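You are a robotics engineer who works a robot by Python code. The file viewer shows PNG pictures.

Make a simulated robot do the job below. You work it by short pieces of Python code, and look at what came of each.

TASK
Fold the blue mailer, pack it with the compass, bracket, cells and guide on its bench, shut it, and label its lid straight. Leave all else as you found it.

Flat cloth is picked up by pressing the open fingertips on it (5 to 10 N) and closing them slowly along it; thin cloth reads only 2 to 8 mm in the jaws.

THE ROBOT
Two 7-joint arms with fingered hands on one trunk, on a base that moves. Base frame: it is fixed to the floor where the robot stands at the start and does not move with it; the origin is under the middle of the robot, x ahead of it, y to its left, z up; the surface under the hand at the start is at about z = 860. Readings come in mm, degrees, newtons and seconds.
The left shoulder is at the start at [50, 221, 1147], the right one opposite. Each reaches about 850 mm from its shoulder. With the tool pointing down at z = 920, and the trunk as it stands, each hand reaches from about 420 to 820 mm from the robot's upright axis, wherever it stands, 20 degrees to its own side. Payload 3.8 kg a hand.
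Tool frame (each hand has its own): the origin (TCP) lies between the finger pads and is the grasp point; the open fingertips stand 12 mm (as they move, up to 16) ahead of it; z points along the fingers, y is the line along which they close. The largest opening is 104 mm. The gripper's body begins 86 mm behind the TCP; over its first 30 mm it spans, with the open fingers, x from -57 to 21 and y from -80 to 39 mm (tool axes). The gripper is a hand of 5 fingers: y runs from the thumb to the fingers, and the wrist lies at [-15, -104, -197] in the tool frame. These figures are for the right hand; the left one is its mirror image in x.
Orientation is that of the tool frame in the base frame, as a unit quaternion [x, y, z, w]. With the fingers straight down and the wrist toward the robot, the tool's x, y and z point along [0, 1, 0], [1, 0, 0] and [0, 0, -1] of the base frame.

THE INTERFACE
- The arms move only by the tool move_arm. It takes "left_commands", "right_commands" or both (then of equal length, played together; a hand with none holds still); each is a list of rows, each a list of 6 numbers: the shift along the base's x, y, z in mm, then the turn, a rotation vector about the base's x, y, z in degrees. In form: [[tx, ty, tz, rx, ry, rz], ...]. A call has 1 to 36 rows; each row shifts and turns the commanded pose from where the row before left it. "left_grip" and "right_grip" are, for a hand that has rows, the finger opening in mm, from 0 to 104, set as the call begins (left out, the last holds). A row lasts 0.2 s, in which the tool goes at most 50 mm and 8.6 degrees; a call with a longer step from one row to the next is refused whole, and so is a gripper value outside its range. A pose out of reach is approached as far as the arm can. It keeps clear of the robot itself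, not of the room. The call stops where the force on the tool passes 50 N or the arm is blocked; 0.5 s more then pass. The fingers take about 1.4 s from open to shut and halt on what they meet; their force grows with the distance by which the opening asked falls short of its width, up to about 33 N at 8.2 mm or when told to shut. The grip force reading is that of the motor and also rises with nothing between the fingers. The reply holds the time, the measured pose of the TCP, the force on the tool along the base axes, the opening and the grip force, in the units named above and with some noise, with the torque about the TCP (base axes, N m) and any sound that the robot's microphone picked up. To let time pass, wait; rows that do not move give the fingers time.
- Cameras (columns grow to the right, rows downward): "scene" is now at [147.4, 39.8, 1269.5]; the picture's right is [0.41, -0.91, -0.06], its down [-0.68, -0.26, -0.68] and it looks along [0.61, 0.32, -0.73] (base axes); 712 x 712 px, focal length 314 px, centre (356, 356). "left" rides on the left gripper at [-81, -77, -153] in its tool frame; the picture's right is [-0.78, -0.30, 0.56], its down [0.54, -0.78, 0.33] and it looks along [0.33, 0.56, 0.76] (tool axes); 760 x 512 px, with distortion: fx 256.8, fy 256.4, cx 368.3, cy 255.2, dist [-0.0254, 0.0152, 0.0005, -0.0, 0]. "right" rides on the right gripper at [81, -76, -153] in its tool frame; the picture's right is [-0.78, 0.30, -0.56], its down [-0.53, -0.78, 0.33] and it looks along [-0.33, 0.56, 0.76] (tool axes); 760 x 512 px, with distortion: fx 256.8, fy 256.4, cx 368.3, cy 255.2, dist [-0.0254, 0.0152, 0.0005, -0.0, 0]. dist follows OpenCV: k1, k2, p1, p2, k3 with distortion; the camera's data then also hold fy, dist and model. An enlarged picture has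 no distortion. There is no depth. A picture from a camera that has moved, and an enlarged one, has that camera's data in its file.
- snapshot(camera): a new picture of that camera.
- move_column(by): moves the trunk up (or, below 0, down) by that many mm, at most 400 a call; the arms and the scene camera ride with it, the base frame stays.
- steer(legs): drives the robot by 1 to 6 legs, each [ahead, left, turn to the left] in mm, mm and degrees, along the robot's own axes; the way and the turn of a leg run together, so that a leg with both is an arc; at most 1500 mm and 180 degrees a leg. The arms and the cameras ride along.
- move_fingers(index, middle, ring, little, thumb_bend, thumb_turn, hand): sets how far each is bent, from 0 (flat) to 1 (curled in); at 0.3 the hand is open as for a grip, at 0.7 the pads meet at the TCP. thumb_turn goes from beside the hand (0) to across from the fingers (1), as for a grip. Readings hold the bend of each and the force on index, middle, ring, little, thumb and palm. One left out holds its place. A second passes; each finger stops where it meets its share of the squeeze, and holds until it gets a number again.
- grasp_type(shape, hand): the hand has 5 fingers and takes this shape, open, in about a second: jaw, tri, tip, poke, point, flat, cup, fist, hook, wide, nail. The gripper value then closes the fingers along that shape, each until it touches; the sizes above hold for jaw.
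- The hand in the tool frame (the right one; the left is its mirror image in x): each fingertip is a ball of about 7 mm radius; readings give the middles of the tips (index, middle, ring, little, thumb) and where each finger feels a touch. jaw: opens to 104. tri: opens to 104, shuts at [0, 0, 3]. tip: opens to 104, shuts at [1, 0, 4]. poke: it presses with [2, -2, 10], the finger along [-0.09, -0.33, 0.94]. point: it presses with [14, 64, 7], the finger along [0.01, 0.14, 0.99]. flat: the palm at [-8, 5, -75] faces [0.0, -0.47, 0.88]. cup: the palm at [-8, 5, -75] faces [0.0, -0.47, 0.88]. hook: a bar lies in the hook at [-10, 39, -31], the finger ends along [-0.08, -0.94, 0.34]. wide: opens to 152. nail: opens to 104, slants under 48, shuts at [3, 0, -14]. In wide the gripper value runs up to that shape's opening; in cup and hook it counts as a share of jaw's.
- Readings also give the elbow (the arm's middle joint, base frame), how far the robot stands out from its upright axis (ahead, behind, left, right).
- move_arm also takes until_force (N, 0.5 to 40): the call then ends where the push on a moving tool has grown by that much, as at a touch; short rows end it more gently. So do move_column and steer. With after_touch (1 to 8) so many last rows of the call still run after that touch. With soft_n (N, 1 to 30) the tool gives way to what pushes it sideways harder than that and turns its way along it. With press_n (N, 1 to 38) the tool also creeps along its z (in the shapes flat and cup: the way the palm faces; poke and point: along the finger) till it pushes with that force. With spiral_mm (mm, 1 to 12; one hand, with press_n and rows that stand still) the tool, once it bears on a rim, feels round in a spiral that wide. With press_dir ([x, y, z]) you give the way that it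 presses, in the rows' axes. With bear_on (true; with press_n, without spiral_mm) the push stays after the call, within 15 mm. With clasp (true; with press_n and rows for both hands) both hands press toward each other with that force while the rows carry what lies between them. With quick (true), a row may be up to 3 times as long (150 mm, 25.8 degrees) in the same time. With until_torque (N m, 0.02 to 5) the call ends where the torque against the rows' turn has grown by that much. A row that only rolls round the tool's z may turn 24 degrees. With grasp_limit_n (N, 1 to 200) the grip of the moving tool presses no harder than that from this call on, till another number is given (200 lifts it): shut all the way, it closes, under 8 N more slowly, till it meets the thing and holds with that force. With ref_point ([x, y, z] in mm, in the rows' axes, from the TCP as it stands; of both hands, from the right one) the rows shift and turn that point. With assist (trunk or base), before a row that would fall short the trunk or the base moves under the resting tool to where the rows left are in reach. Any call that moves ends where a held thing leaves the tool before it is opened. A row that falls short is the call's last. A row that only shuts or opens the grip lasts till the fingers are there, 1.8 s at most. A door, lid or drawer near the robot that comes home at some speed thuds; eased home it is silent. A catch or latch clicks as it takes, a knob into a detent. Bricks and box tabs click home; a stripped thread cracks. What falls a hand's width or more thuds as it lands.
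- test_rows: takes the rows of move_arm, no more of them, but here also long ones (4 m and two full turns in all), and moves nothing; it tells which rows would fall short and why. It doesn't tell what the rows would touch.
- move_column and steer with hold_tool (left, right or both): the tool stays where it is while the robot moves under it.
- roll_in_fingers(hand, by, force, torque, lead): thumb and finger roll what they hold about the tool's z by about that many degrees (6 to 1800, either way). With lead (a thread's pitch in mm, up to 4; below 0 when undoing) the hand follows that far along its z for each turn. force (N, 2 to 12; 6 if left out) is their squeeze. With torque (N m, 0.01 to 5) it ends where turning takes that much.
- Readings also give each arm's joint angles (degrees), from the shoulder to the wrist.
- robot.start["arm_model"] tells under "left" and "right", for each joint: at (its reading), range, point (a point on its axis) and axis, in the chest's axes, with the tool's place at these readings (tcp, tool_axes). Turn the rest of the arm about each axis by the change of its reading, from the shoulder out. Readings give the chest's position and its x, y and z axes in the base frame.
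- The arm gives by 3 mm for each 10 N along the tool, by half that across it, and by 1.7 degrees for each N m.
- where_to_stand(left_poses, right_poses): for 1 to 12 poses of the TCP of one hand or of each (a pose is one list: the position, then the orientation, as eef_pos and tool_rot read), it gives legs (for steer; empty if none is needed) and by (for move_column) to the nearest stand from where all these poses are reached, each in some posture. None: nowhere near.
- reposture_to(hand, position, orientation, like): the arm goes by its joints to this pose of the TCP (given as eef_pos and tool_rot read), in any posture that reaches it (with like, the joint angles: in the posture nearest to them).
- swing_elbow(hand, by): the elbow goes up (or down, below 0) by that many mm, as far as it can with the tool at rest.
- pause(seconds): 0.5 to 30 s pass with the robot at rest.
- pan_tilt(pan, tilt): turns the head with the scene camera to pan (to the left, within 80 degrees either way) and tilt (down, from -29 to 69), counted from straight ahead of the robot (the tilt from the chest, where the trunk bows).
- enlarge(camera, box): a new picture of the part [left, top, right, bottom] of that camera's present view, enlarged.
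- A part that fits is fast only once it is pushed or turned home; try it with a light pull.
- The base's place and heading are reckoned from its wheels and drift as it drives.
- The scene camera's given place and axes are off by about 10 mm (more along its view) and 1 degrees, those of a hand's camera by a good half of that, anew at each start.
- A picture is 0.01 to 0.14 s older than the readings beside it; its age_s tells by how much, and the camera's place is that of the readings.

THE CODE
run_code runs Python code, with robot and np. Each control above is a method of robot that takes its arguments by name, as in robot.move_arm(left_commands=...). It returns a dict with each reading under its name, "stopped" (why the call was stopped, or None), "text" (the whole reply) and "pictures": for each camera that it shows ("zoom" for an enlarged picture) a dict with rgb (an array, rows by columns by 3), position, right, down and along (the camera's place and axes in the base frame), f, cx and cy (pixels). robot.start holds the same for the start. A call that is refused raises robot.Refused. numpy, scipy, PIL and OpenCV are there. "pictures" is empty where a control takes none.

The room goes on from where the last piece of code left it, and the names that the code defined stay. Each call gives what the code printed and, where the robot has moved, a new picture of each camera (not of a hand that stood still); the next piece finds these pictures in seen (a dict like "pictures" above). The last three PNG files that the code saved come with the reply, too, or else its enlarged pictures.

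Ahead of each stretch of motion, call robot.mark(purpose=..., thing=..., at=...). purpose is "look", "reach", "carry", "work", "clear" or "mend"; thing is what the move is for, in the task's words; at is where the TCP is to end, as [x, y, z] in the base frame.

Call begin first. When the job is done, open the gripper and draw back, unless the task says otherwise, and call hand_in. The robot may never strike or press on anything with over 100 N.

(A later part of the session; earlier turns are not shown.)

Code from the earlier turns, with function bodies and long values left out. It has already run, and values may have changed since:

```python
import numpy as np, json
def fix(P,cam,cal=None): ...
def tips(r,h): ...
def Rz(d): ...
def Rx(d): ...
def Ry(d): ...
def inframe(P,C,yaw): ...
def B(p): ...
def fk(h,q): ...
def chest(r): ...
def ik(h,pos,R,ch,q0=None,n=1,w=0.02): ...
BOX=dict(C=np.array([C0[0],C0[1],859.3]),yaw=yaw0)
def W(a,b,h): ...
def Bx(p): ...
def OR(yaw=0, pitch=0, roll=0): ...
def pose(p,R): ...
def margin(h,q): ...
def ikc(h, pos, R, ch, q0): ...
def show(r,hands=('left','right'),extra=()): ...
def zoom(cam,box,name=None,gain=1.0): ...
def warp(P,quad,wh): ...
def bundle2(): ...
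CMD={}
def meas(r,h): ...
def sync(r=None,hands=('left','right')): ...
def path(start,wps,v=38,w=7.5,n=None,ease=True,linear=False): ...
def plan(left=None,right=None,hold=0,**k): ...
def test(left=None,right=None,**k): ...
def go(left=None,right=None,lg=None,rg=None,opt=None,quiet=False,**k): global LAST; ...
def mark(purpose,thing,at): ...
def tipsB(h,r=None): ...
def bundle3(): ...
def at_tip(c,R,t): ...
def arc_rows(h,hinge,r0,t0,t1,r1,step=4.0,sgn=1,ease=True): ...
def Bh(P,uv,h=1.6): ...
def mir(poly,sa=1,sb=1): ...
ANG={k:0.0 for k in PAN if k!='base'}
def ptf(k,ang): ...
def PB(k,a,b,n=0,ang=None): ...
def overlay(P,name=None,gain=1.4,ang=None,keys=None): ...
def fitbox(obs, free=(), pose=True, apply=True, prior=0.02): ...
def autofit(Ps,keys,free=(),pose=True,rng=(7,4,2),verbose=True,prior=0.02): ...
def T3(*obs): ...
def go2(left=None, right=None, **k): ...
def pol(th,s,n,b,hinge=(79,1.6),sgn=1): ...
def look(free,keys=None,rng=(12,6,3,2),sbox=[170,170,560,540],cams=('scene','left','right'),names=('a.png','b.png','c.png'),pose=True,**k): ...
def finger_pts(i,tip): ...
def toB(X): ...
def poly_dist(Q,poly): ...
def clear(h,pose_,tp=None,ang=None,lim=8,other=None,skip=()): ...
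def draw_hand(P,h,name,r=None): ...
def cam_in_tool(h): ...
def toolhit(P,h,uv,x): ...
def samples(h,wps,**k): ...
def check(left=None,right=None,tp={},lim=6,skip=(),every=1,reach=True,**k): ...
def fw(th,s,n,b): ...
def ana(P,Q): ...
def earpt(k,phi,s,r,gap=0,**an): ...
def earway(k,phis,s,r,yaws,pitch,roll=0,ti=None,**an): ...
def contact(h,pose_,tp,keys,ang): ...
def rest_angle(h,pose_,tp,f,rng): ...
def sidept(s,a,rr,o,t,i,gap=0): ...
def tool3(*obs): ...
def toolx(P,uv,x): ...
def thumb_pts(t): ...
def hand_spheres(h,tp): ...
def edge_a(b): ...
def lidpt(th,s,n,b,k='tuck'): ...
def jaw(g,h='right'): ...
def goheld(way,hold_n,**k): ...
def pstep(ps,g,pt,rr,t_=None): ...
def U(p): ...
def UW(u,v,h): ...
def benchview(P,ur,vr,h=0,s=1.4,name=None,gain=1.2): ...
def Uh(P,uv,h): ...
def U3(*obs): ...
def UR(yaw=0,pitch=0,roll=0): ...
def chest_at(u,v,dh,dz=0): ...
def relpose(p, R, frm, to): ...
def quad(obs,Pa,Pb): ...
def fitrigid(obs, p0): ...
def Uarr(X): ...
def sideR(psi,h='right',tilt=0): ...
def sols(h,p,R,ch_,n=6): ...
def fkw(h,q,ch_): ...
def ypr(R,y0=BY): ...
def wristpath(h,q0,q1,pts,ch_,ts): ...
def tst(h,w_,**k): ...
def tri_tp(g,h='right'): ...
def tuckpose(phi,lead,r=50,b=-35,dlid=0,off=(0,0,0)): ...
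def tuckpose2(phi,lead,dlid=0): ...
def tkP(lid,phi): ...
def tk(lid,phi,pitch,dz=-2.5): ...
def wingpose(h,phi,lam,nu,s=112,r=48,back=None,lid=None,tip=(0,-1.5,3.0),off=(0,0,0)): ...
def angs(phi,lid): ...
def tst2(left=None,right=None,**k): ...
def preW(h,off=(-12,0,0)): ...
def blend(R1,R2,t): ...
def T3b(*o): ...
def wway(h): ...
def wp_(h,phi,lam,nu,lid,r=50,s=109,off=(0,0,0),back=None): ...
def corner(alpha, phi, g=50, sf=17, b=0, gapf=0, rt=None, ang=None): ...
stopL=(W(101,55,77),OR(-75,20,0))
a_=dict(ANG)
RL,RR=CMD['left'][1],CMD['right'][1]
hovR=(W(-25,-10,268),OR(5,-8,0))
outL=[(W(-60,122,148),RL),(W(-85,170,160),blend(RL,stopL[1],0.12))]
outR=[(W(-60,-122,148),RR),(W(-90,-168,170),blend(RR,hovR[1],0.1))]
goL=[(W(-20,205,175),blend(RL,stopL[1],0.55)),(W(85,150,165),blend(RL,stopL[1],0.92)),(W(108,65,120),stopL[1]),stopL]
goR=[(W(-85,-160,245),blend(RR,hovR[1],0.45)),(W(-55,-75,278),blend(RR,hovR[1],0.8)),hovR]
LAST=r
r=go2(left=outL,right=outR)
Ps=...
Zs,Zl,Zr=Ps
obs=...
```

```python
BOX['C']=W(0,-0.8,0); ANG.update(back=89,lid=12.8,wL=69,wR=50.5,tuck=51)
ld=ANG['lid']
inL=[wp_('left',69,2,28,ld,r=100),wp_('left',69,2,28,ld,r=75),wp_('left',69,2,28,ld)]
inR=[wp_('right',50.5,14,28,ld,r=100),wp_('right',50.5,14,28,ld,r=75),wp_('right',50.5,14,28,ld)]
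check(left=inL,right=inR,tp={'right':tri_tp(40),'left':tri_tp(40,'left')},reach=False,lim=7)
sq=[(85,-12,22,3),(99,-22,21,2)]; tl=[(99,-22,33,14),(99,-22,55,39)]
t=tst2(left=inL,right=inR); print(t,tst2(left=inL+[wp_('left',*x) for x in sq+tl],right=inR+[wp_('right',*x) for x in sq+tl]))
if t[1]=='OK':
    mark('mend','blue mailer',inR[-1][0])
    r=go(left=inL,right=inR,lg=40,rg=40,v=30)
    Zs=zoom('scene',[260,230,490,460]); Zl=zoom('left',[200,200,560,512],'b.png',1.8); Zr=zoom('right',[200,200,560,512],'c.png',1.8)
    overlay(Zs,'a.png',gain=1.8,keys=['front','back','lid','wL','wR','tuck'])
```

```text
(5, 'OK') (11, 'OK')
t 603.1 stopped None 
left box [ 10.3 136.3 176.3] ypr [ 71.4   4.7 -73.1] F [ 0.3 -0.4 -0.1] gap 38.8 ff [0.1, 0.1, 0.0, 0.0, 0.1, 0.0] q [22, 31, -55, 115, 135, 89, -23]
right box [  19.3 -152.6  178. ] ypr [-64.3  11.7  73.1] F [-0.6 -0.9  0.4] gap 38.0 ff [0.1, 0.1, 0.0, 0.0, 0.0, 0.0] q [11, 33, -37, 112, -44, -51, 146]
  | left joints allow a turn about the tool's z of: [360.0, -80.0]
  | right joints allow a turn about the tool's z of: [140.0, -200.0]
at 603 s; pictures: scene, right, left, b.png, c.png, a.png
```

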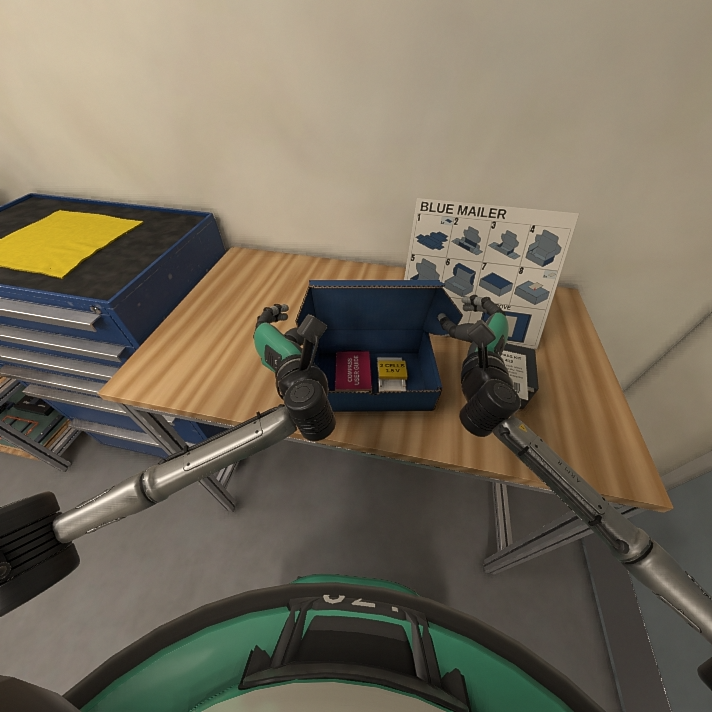

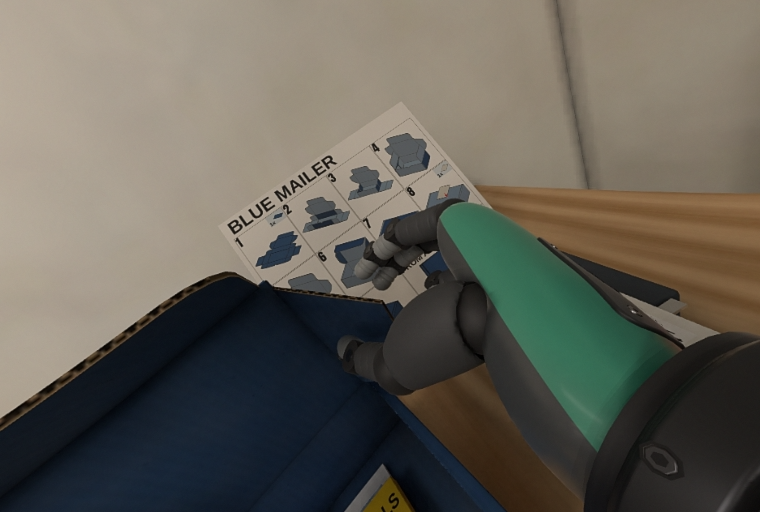

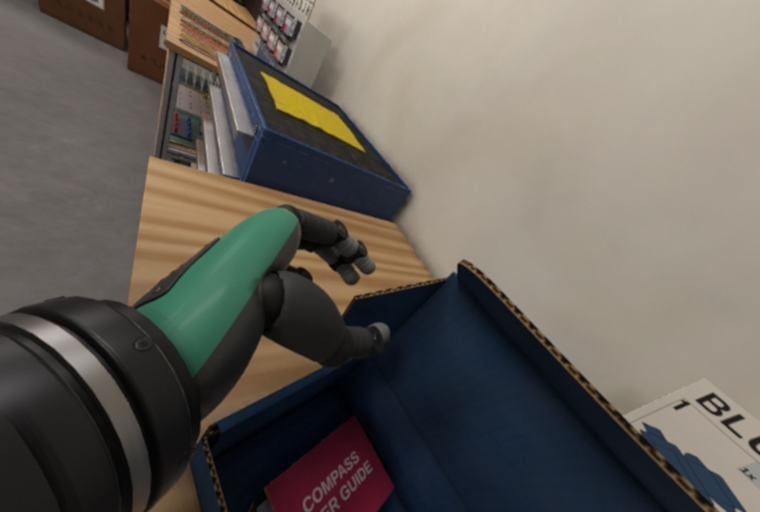

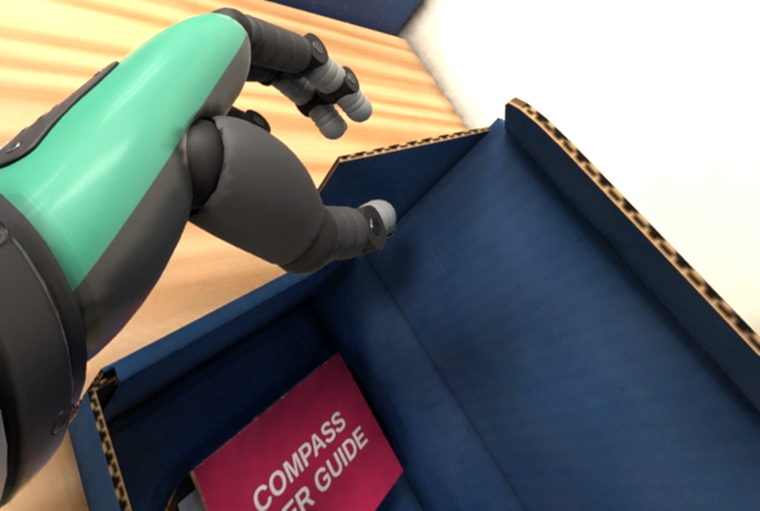

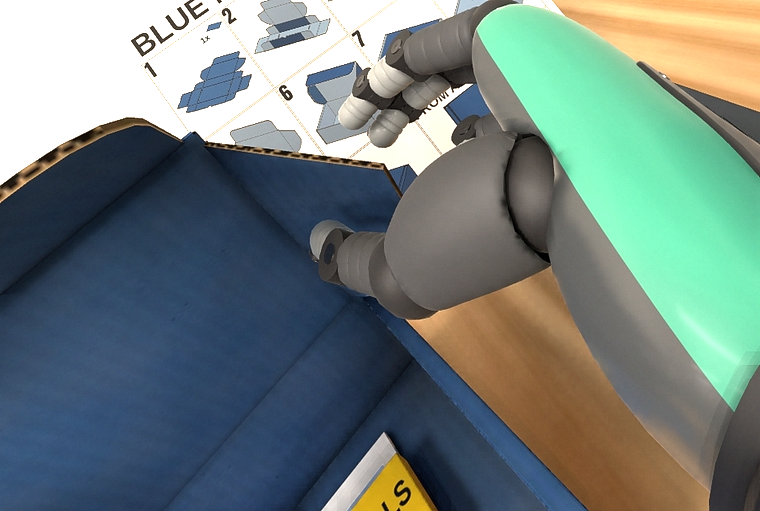

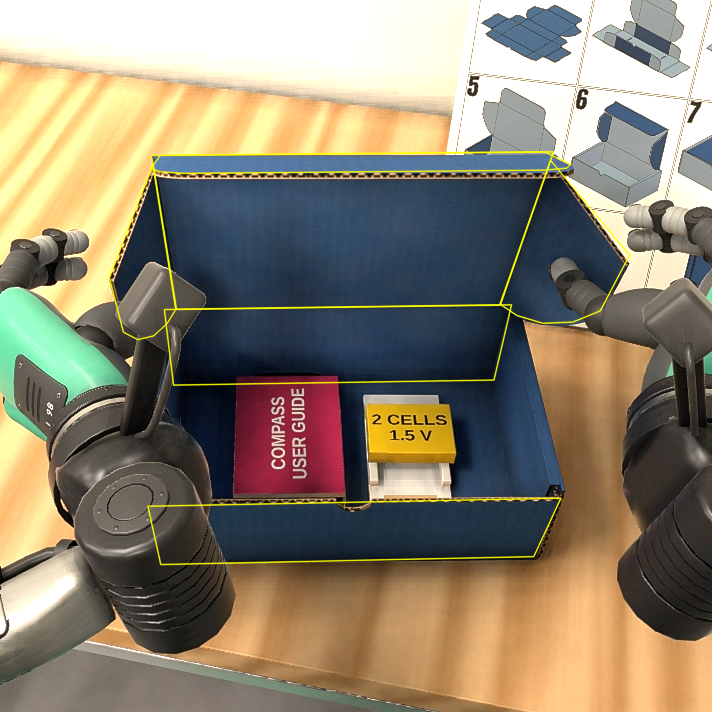

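```python
r=robot.move_arm(left_commands=[[0]*6],right_commands=[[0]*6],left_grip=0,right_grip=0,grasp_limit_n=14); LAST=r; show(r)
if min(r['left_finger forces'][4],r['right_finger forces'][4])>5:
    wl=[wp_('left',82,-10,23,5,off=(0,0,-1.5)),wp_('left',99,-20,22,4,off=(0,0,-2.5))]; wr=[wp_('right',74,-3,23,5,off=(0,0,-1)),wp_('right',99,-20,22,4,off=(0,0.5,-1.5))]
    r=go(left=wl,right=wr,n=6)
    for h in ('left','right'):
        p,R=meas(LAST,h); T=np.array(LAST[h+'_fingertips']); mid=((T[0]+T[1])/2*0.53+T[4]*0.47); print(h,r[h+'_moment'],np.round(Bx(p+R@mid),1))
    ANG.update(wL=96,wR=96,lid=4)
    Zs=zoom('scene',[260,220,490,440]); overlay(Zs,'a.png',gain=2.0,keys=['front','back','lid','wL','wR'])
    Z=zoom('scene',[405,300,455,350],'b.png',2.6)
```

```text
t 605.5 stopped None 
left box [ 10.1 136.1 176.4] ypr [ 71.4   4.5 -73.2] F [ 0.7 -0.6  0.1] gap 0.0 ff [7.4, 6.3, 0.0, 0.0, 12.9, 0.0] q [22, 31, -55, 115, 135, 89, -23]
right box [  19.6 -152.4  177.9] ypr [-64.2  11.6  73.1] F [-1.4  1.2 -0.3] gap 0.1 ff [7.2, 5.2, 0.1, 0.1, 13.5, 0.0] q [11, 33, -37, 112, -43, -51, 146]
  | left joints allow a turn about the tool's z of: [360.0, -80.0]
  | right joints allow a turn about the tool's z of: [140.0, -200.0]
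t 607.3 stopped None 
left box [ 21.9 113.5 182.9] ypr [ 80.4  -6.9 -72. ] F [ 0.1  4.4 -1.1] gap 0.0 ff [10.9, 8.0, 0.1, 0.1, 14.8, 0.1] q [24, 18, -52, 109, 138, 97, -21]
right box [  23.3 -112.3  182.1] ypr [-80.2  -6.8  71.9] F [ 0.6 -4.7 -1.4] gap 0.1 ff [11.1, 8.3, 0.0, 0.0, 14.4, 0.0] q [15, 15, -38, 110, -41, -74, 145]
  | left joints allow a turn about the tool's z of: [210.0, -80.0]
  | right joints allow a turn about the tool's z of: [80.0, -230.0]
left [0.01, 0.09, 0.14] [ 24.7 110.7 181.8]
right [-0.05, 0.04, -0.14] [  26.3 -110.2  181.7]
at 607 s; pictures: scene, right, left, a.png, b.png
```

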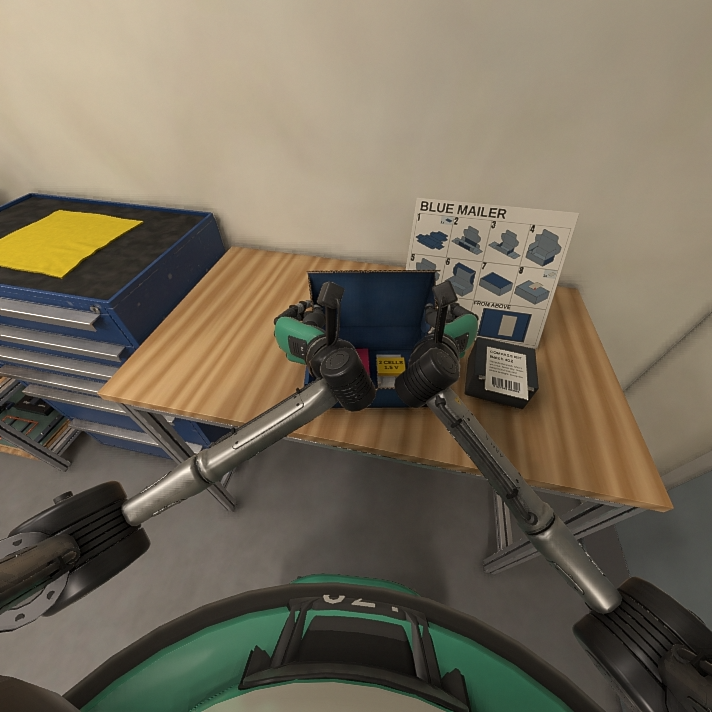

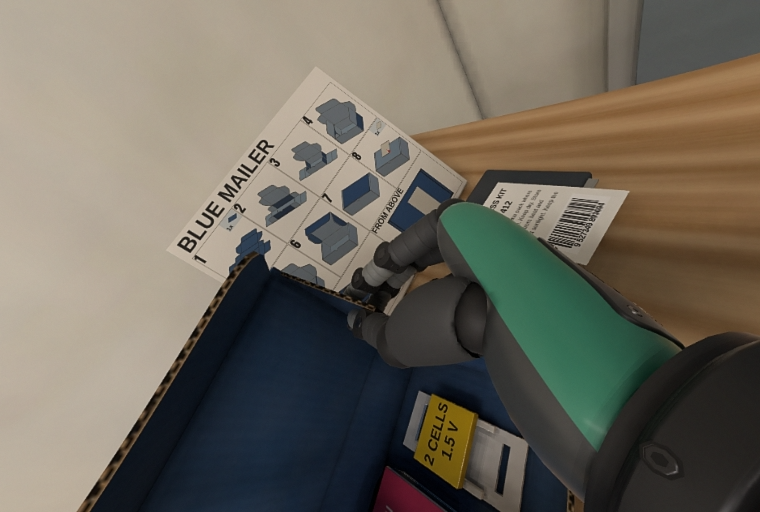

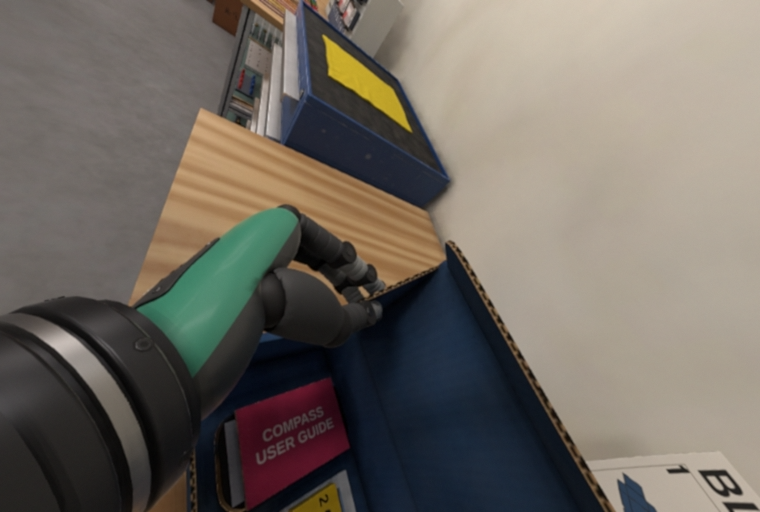

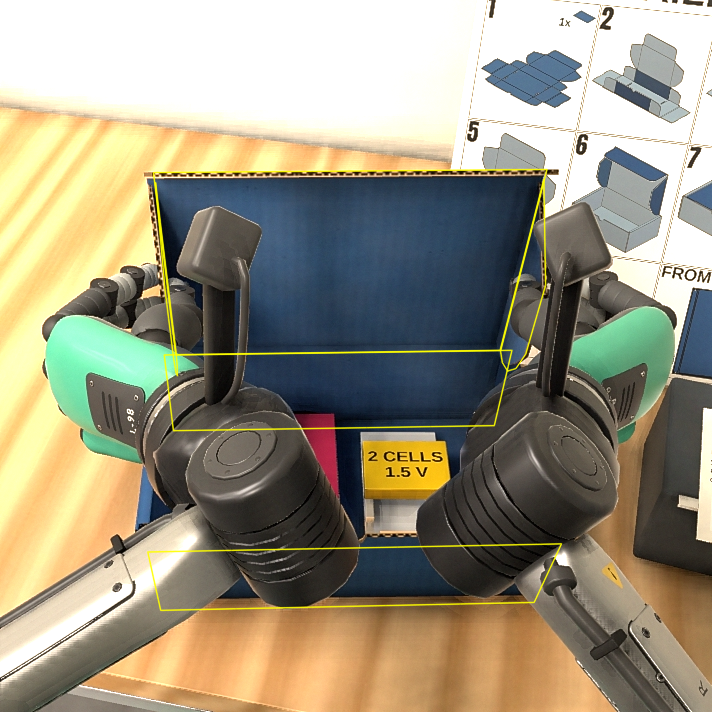

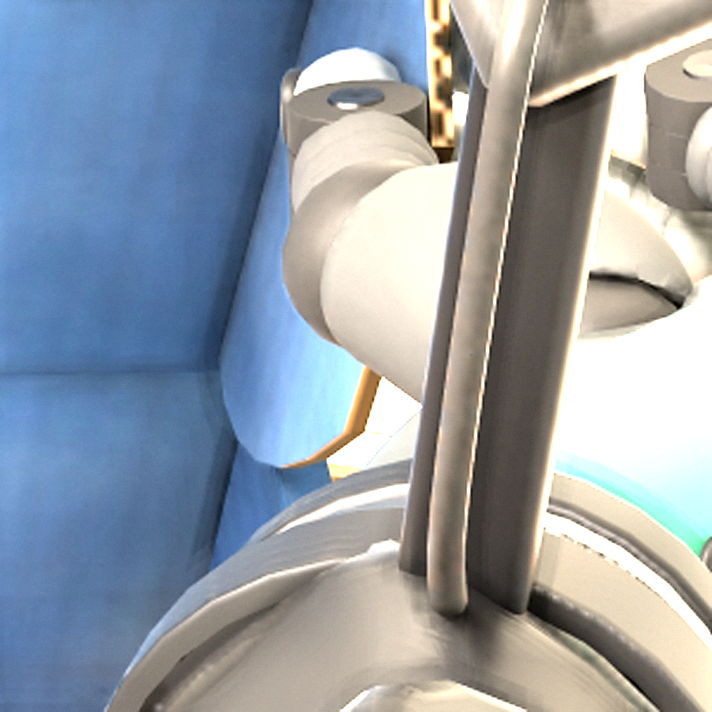

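```python
Zprev=Ps[0]
a0=np.array([Bh(Zprev,uv,25) for uv in [(367,404),(451,403)]]+[Bh(Zprev,(339,376),30)]); a1=np.array([Bh(Zs,uv,25) for uv in [(362,441),(445,441)]]+[Bh(Zs,(333,414),30)])
print(a0.round(1),a1.round(1),(a1-a0).mean(0))
print('front bottom',Bh(Zs,(400,597),0).round(1),Bh(Zs,(230,598),0).round(1),'top',Bh(Zs,(390,535),78).round(1),'hinge',Bh(Zs,(400,345),80).round(1),Bh(Zs,(230,346),80).round(1))
Z=zoom('scene',[290,300,440,420],'a.png',2.4)
```

```text
[[ 36.4 -19.9  25. ]
 [ 36.1 -80.6  25. ]
 [ 59.6  -0.9  30. ]] [[ 44.9 -16.9  25. ]
 [ 43.7 -77.2  25. ]
 [ 67.4   3.1  30. ]] [7.97 3.47 0.  ]
front bottom [-71.6 -34.9   0. ] [-69.6  78.    0. ] top [-77.1 -21.1  78. ] hinge [ 87.  -43.8  80. ] [88.3 77.  80. ]
at 607 s; pictures: a.png
```

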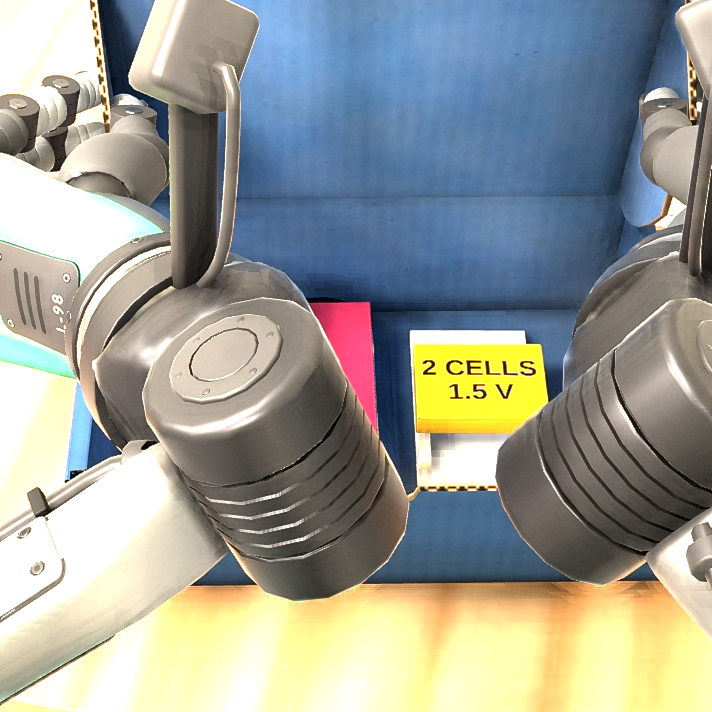

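```python
BOX['C']=W(8,3.3,0); BOX['yaw']-=0.5; ANG.update(lid=8)
sq=[(99,-21,25,10),(99,-21,35,19),(99,-21,46,29),(97,-20,56,40)]
wl=[wp_('left',*x,off=(0,0,-3.0)) for x in sq]; wr=[wp_('right',*x,off=(0,0.8,-2.5)) for x in sq]
t=tst2(left=wl,right=wr,n=9); print(t)
if t[1]=='OK':
    mark('work','blue mailer',wr[-1][0])
    r=go(left=wl,right=wr,n=9)
    for h in ('left','right'):
        p,R=meas(LAST,h); T=np.array(LAST[h+'_fingertips']); mid=((T[0]+T[1])/2*0.53+T[4]*0.47); print(h,r[h+'_moment'],np.round(Bx(p+R@mid),1))
    ANG.update(lid=40,wL=95,wR=95)
    Zs=zoom('scene',[260,240,490,460]); overlay(Zs,'a.png',gain=2.0,keys=['front','lid','wL','wR','tuck'])
    Z=zoom('scene',[395,320,455,380],'b.png',2.6)
```

```text
(9, 'OK')
t 609.5 stopped None 
left box [-28.5 112.2 132.1] ypr [ 76.8 -10.1 -75.5] F [1.4 4.6 1.2] gap 0.0 ff [12.1, 5.3, 0.0, 0.0, 13.9, 0.1] q [15, 24, -55, 112, 133, 90, -10]
right box [ -27.9 -111.6  130.4] ypr [-76.3 -10.2  75.7] F [-1.1 -4.6  3.4] gap 0.1 ff [13.6, 5.2, 0.0, 0.0, 14.5, 0.0] q [5, 20, -40, 113, -47, -66, 158]
  | left joints allow a turn about the tool's z of: [190.0, -60.0]
  | right joints allow a turn about the tool's z of: [110.0, -360.0]
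left [0.0, -0.14, 0.17] [-25.8 109.4 130.4]
right [-0.01, -0.17, -0.19] [ -25.1 -110.2  128.6]
at 610 s; pictures: scene, right, left, a.png, b.png
```

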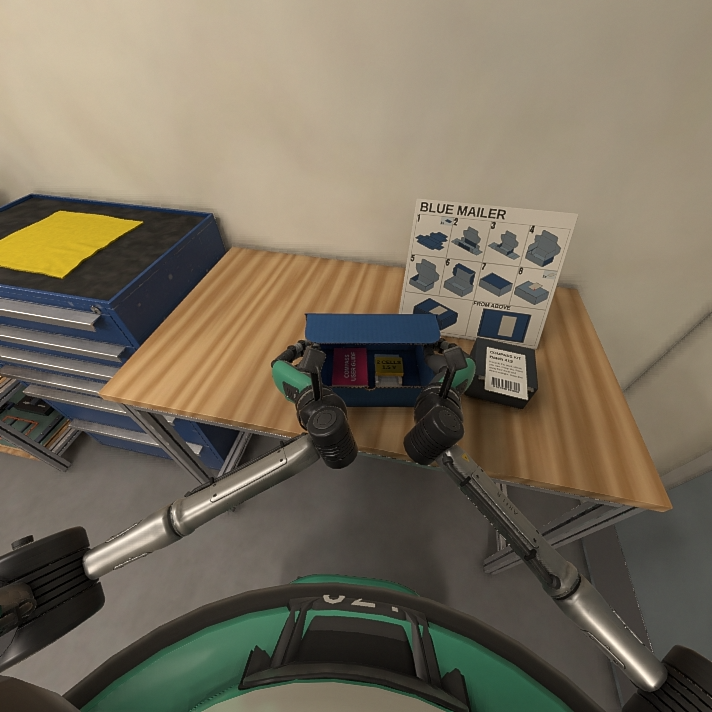

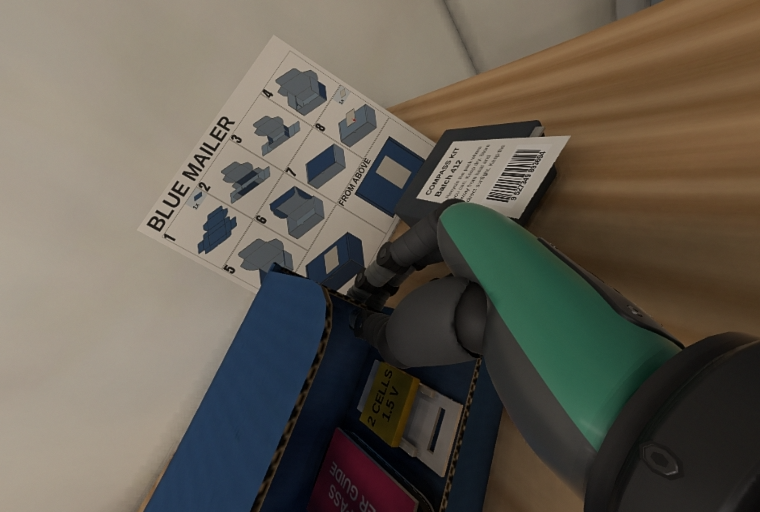

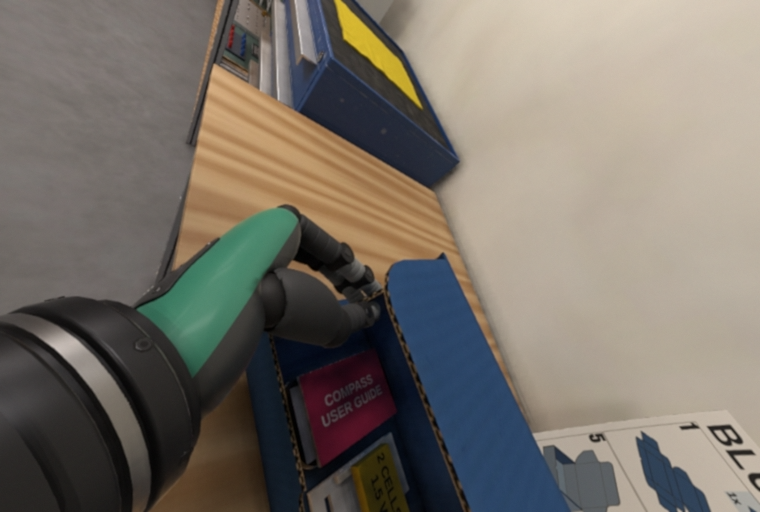

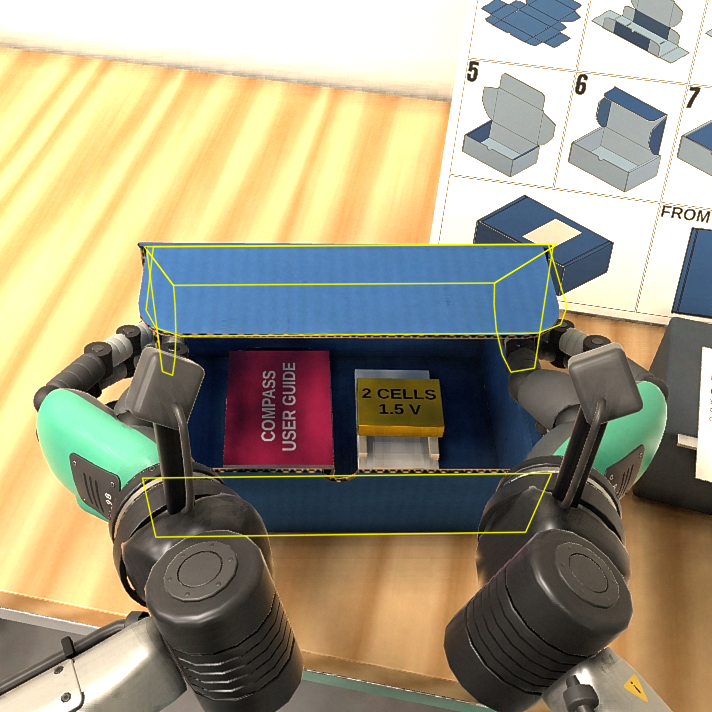

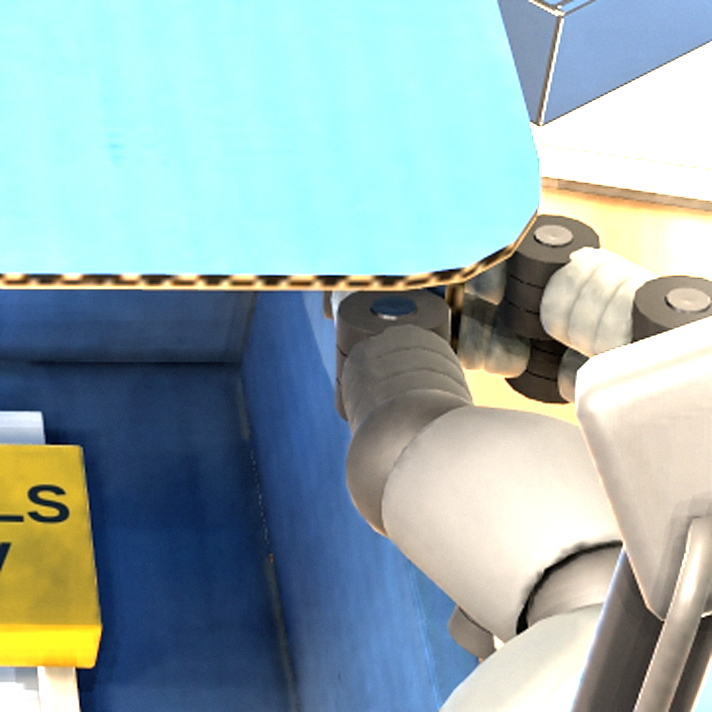

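```python
BOX['C']=W(2,2.2,0); ANG.update(wL=88,wR=88,lid=40.5,tuck=51)
pL,RL=CMD['left']; pR,RR=CMD['right']; bb_=Rz(BOX['yaw'])@np.array([0,1.,0])
G_=42
hov=corner(50.5,50,g=G_,gapf=14)[0]; print(np.round(Bx(hov[0])),corner(50.5,50,g=G_)[1:3])
hov=(corner(50.5,50,g=G_)[0][0]+Rz(BOX['yaw'])@np.array([6,0,16.]),corner(50.5,50,g=G_)[0][1])
outR=[(W(-62,-124,143),RR),(W(-92,-168,165),blend(RR,hov[1],0.1)),(W(-85,-165,235),blend(RR,hov[1],0.42)),(W(-45,-80,258),blend(RR,hov[1],0.78)),(W(-14,-8,235),hov[1]),hov]
sv=dict(CMD); CMD['left']=(pL+bb_*12,RL); CMD['right']=(pR-bb_*7,RR)
check(right=outR,tp={'right':tri_tp(G_)},reach=False,lim=9)
CMD.update(sv)
print(tst2(right=outR))
```

```text
[-16.  -0. 206.] (np.float64(37.0), np.float64(-17.32608455196529))
(19, 'OK')
at 610 s; pictures: scene
```

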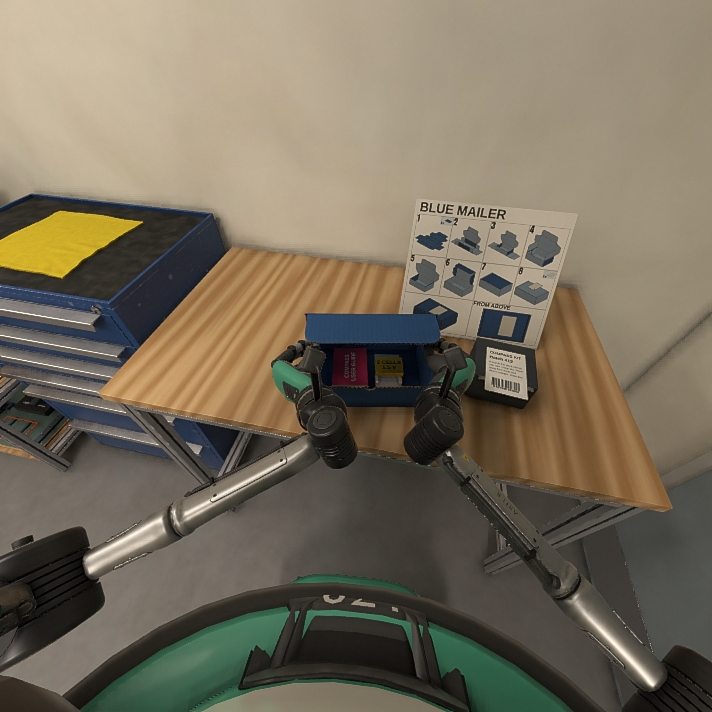

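```python
r=go(left=[(pL+bb_*12+[0,0,-0.7],RL)],right=[(pR-bb_*7,RR)],n=3)
mark('clear','blue mailer',outR[1][0])
r=robot.move_arm(right_commands=[[0]*6],right_grip=G_,grasp_limit_n=200); LAST=r; show(r); print(r['left_moment'])
Zs=zoom('scene',[260,240,490,460]); overlay(Zs,'a.png',gain=2.0,keys=['front','lid','wL','wR','tuck'])
```

```text
t 610.6 stopped None 
left box [-31.7 120.8 130.1] ypr [ 76.3 -10.3 -75.2] F [ 1.  -1.9  0.9] gap 0.0 ff [5.9, 5.9, 0.1, 0.0, 14.4, 0.1] q [14, 26, -54, 113, 134, 89, -10]
right box [ -30.2 -118.9  130.5] ypr [-75.9 -10.4  75.5] F [-0.8  1.4  3.6] gap 0.1 ff [8.6, 4.1, 0.0, 0.0, 14.4, 0.0] q [4, 21, -39, 113, -46, -65, 158]
  | left joints allow a turn about the tool's z of: [190.0, -60.0]
  | right joints allow a turn about the tool's z of: [110.0, -350.0]
t 612.6 stopped None 
left box [-30.  121.  129.2] ypr [ 76.4 -10.2 -75.3] F [ 0.1 -1.7  1.2] gap 0.0 ff [5.9, 6.2, 0.0, 0.0, 14.0, 0.0] q [14, 26, -54, 113, 134, 89, -10]
right box [ -31.3 -119.3  128.1] ypr [-75.9 -10.3  75.1] F [ 0.   0.4 -0.1] gap 42.1 ff [0.0, 0.0, 0.0, 0.1, 0.0, 0.1] q [4, 21, -39, 113, -46, -65, 158]
  | right joints allow a turn about the tool's z of: [110.0, -350.0]
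[0.04, -0.05, 0.02]
at 613 s; pictures: scene, right, left, a.png
```

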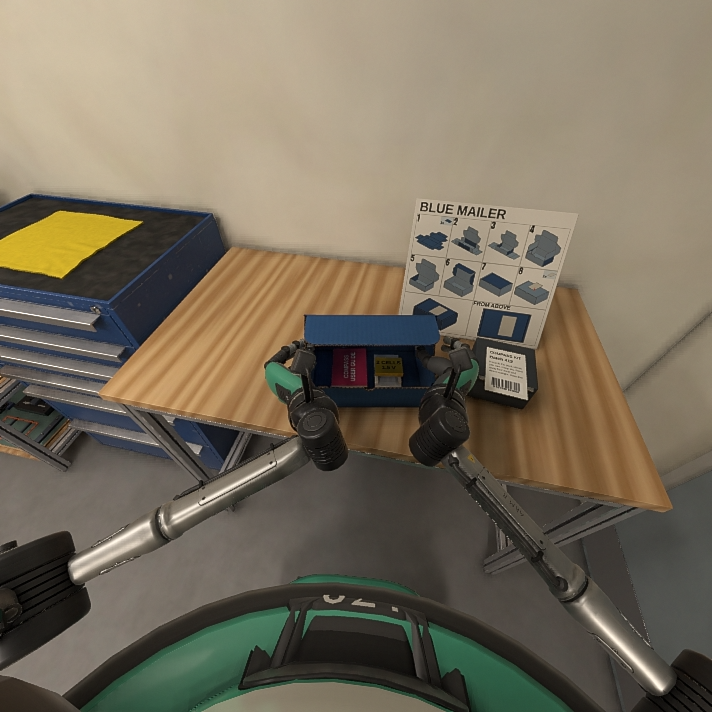

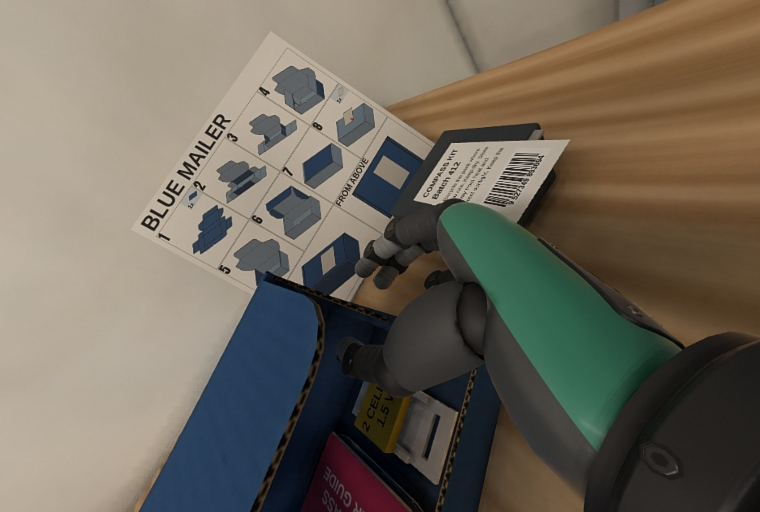

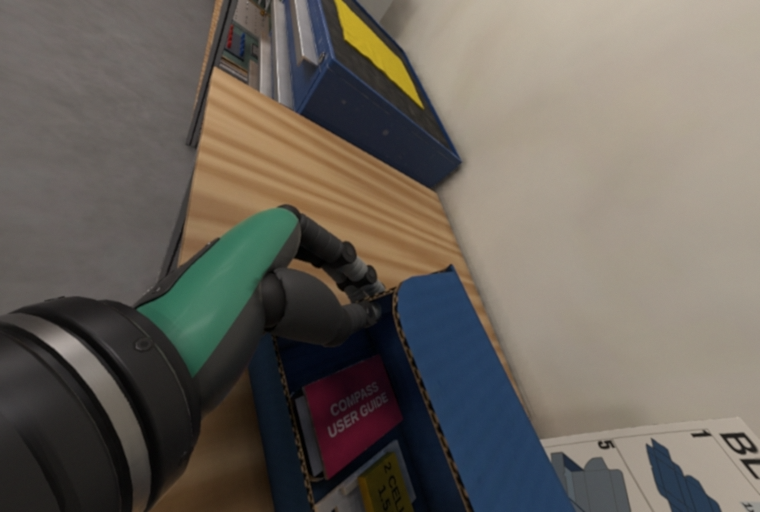

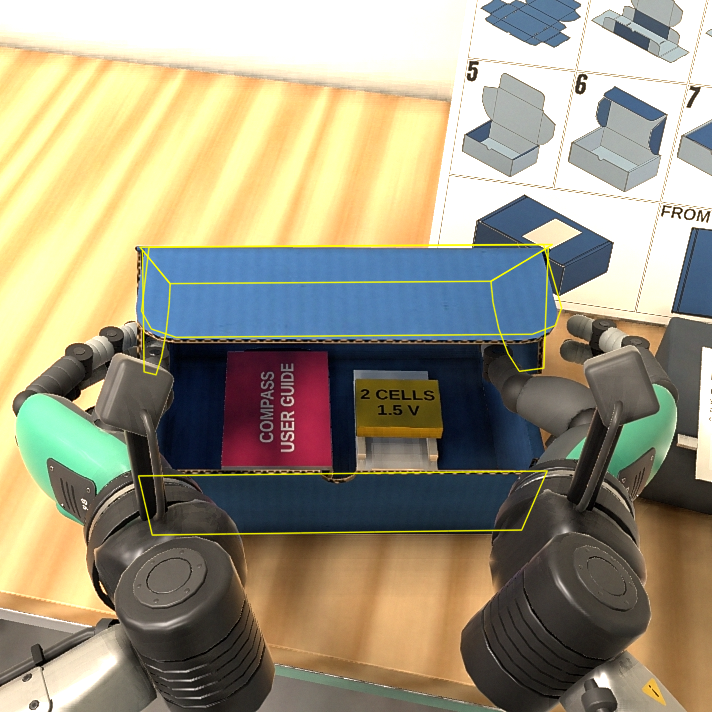

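```python
ANG['lid']=41.3
c0=corner(180-ANG['back']-ANG['lid'],50,g=G_)
hov=(c0[0][0]+Rz(BOX['yaw'])@np.array([5,0,14.]),c0[0][1])
outR=[(W(-68,-122,139),RR),(W(-98,-168,162),blend(RR,hov[1],0.1)),(W(-88,-168,235),blend(RR,hov[1],0.42)),(W(-45,-80,258),blend(RR,hov[1],0.78)),(W(-16,-8,233),hov[1]),hov]
check(right=outR,tp={'right':tri_tp(G_)},reach=True,lim=8)
mark('reach','blue mailer',c0[0][0])
r=go(right=outR)
Zs=zoom('scene',[260,240,490,460]); Zr=zoom('right',[0,150,560,512]); Zl=zoom('left',[200,100,760,512])
autofit([Zs,Zl,Zr],['base','front','lid','tuck','oL','oR'],free=['lid','tuck'],rng=(5,3,2),prior=0.2)
for P_,n_ in zip((Zs,Zl,Zr),('a.png','b.png','c.png')): overlay(P_,n_,gain=1.8,keys=['front','back','lid','wL','wR','tuck','tL','tR'])
```

```text
19 rows: every row is in reach
t 616.9 stopped None 
left box [-30.1 121.5 129.5] ypr [ 76.4 -10.2 -75.3] F [-0.7 -0.6  1.6] gap 0.0 ff [5.9, 6.9, 0.0, 0.0, 13.7, 0.0] q [14, 26, -54, 113, 134, 89, -10]
right box [-20.3   1.7 213.8] ypr [  0.1 -17.1  -0.4] F [ 0.   0.7 -0.3] gap 42.1 ff [0.1, 0.0, 0.0, 0.1, 0.1, 0.0] q [68, 14, -58, 85, 47, -99, 49]
  | right joints allow a turn about the tool's z of: [90.0, -100.0]
shift [-2.   3.1] dyaw -0.58 {'lid': 40.4, 'tuck': 51.5} n [171, 90, 70] med 0.91
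at 617 s; pictures: scene, right, a.png, b.png, c.png
```

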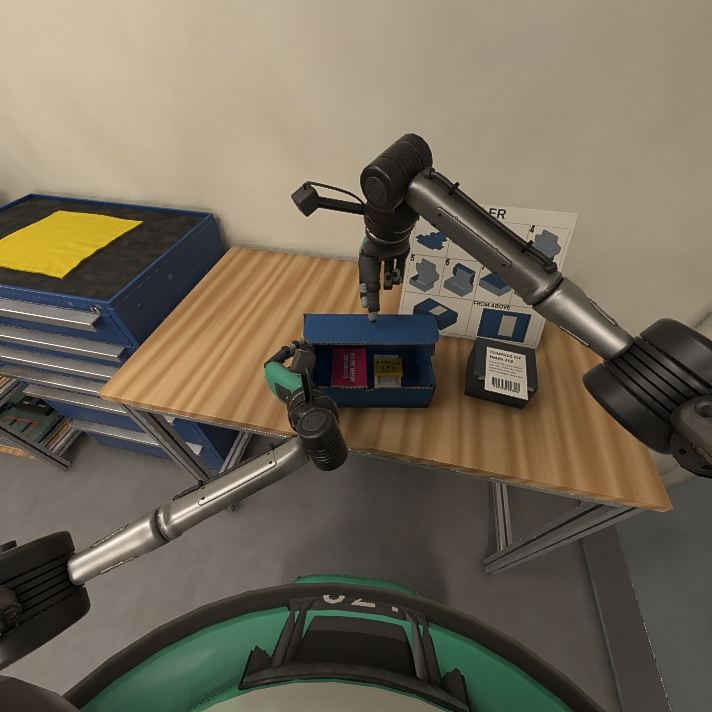

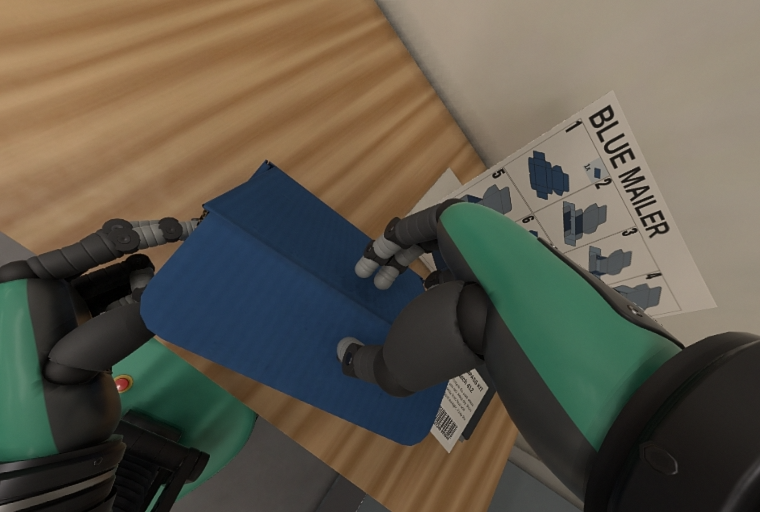

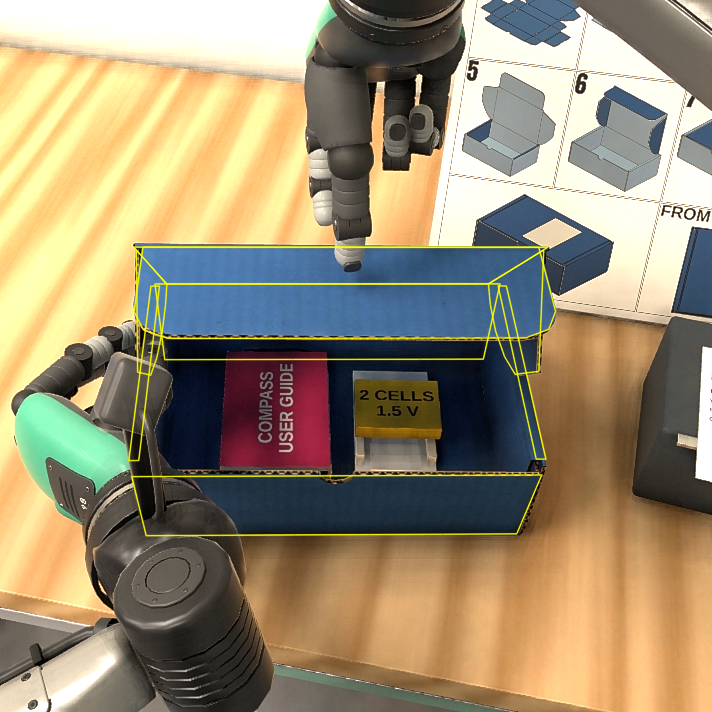

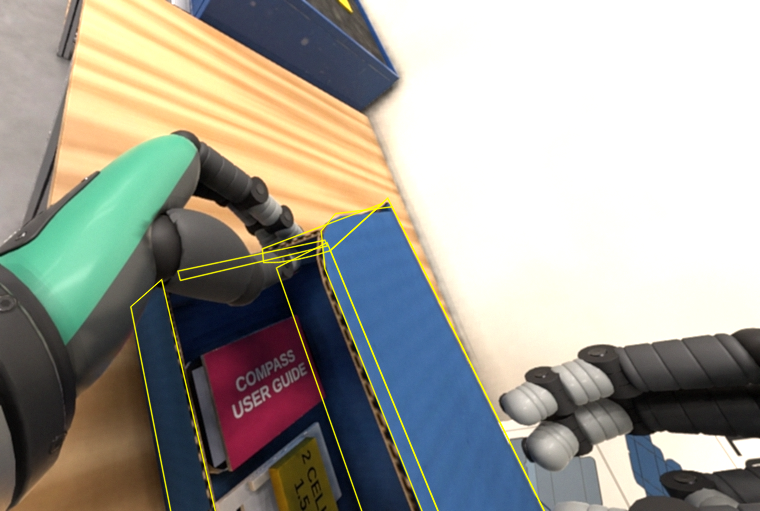

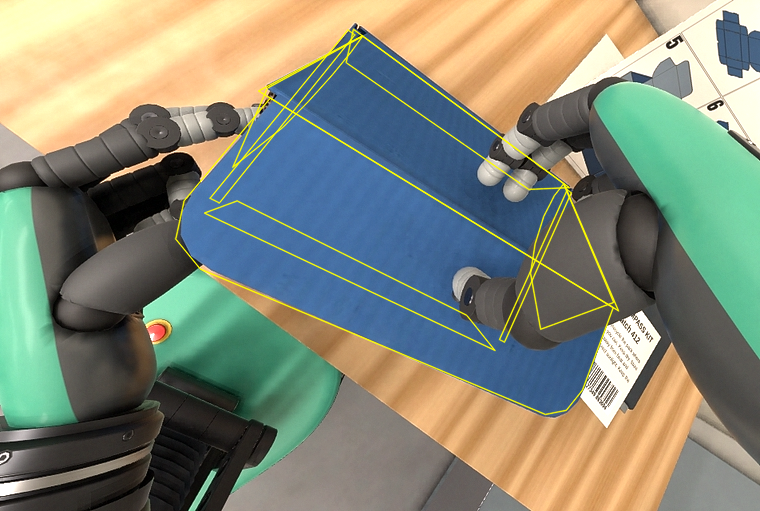

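```python
BOX['C']=W(0.8,-1.0,0); ANG['lid']=40.6
al0=180-ANG['back']-ANG['lid']; c0=corner(al0-0.2,50,g=G_)
mark('work','blue mailer',c0[0][0])
r=go(right=[c0[0]],n=3)
a_=dict(ANG)
for yw,pt,rl in ((-86,12,0),(-80,12,6),(-75,15,10)):
    for a0 in (98,100):
        print(yw,pt,rl,a0,clear('left',(W(a0,45,76),OR(yw,pt,rl)),tri_tp(4,'left'),ang=a_,lim=9,other=(CMD['right'],tri_tp(G_))))
```

```text
t 618.0 stopped None 
left box [-30.3 119.1 129.5] ypr [ 77.  -10.2 -75.3] F [-0.  -1.2  1.3] gap 0.0 ff [5.9, 7.8, 0.0, 0.0, 15.0, 0.1] q [14, 26, -54, 113, 134, 89, -10]
right box [-23.5   0.3 199.6] ypr [  0.  -17.5  -0.1] F [0.7 0.3 1.9] gap 42.5 ff [0.1, 0.5, 0.0, 0.0, 1.0, 0.0] q [68, 14, -60, 86, 47, -98, 51]
  | right joints allow a turn about the tool's z of: [90.0, -110.0]
-86 12 0 98 ['back:idxT 1', 'back:thD 5', 'lid:idx2 2', 'lid:thD 5']
-86 12 0 100 ['back:idxT 3', 'back:thD 7', 'lid:idx2 4', 'lid:thM 7']
-80 12 6 98 ['back:thD 1', 'back:idxT 3', 'lid:cam -1', 'lid:thM 1', 'lid:idx2 4', 'tuck:cam 3', 'wL:cam 3']
-80 12 6 100 ['back:thM 3', 'back:idxT 5', 'lid:cam -1', 'lid:thM 3', 'lid:idx2 6', 'tuck:cam 3', 'wL:cam 2']
-75 15 10 98 ['back:thM -3', 'back:idxT 4', 'lid:thM -3', 'lid:cam 2', 'lid:idx2 5', 'tuck:cam -7', 'wL:cam 2']
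-75 15 10 100 ['back:thM -1', 'back:idxT 6', 'lid:thM -2', 'lid:cam 0', 'lid:idx2 7', 'tuck:cam -7', 'wL:cam 0']
at 618 s; pictures: scene, right
```

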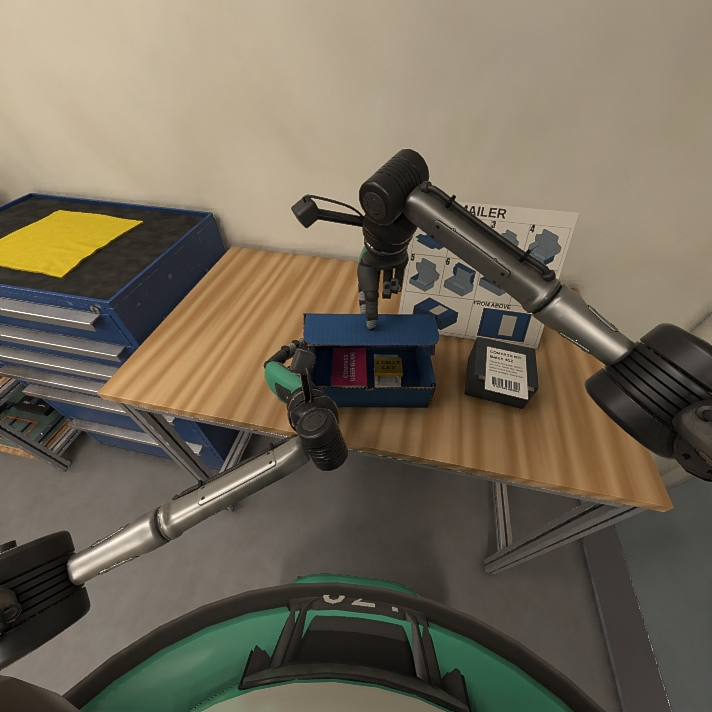

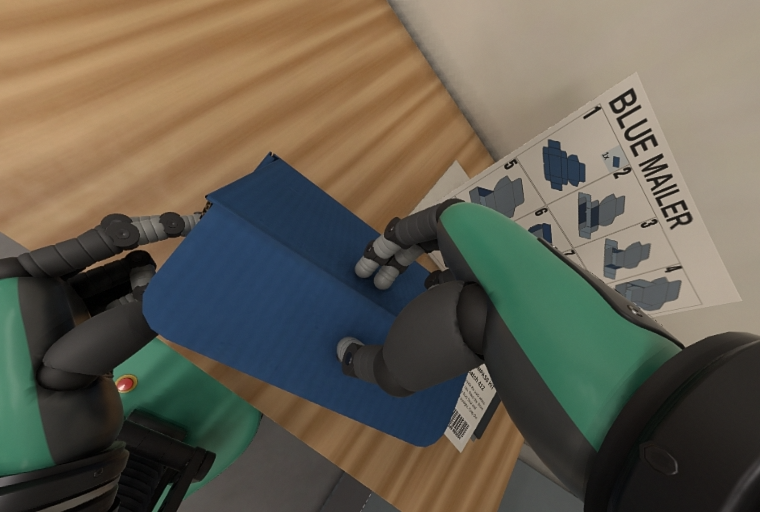

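```python
stopL=(W(99,45,76),OR(-86,15,-2)); pL,RL=CMD['left']
outL=[(W(-68,124,139),RL),(W(-92,172,158),blend(RL,stopL[1],0.1))]
goL=[(W(-25,210,172),blend(RL,stopL[1],0.52)),(W(90,160,160),blend(RL,stopL[1],0.92)),(W(112,65,120),stopL[1]),(W(104,46,80),stopL[1])]
check(left=outL+goL,tp={'left':tri_tp(36,'left')},reach=True,lim=9)
print(tst2(left=outL+goL+[stopL]))
```

```text
27 left [104.  46.  80.] ['back:idxT 8', 'lid:idxT 8']
28 rows: left hand would fall short: row 27 (row 27: the arm is stretched; short by 16.0 mm and 1.0 degrees; the last pose is in reach with the trunk moved by -150.0 mm; with assist the robot looks for a place from which the rows are in reach)
(28, 'left hand would fall short: row 27 (row 27: the arm is stretched; short by 24.0 mm and 0.0 degrees; the last pose is in reach with the trunk moved by -150.0 mm; with assist the robot looks for a place from which the rows are in reach)')
at 618 s; pictures: scene
```

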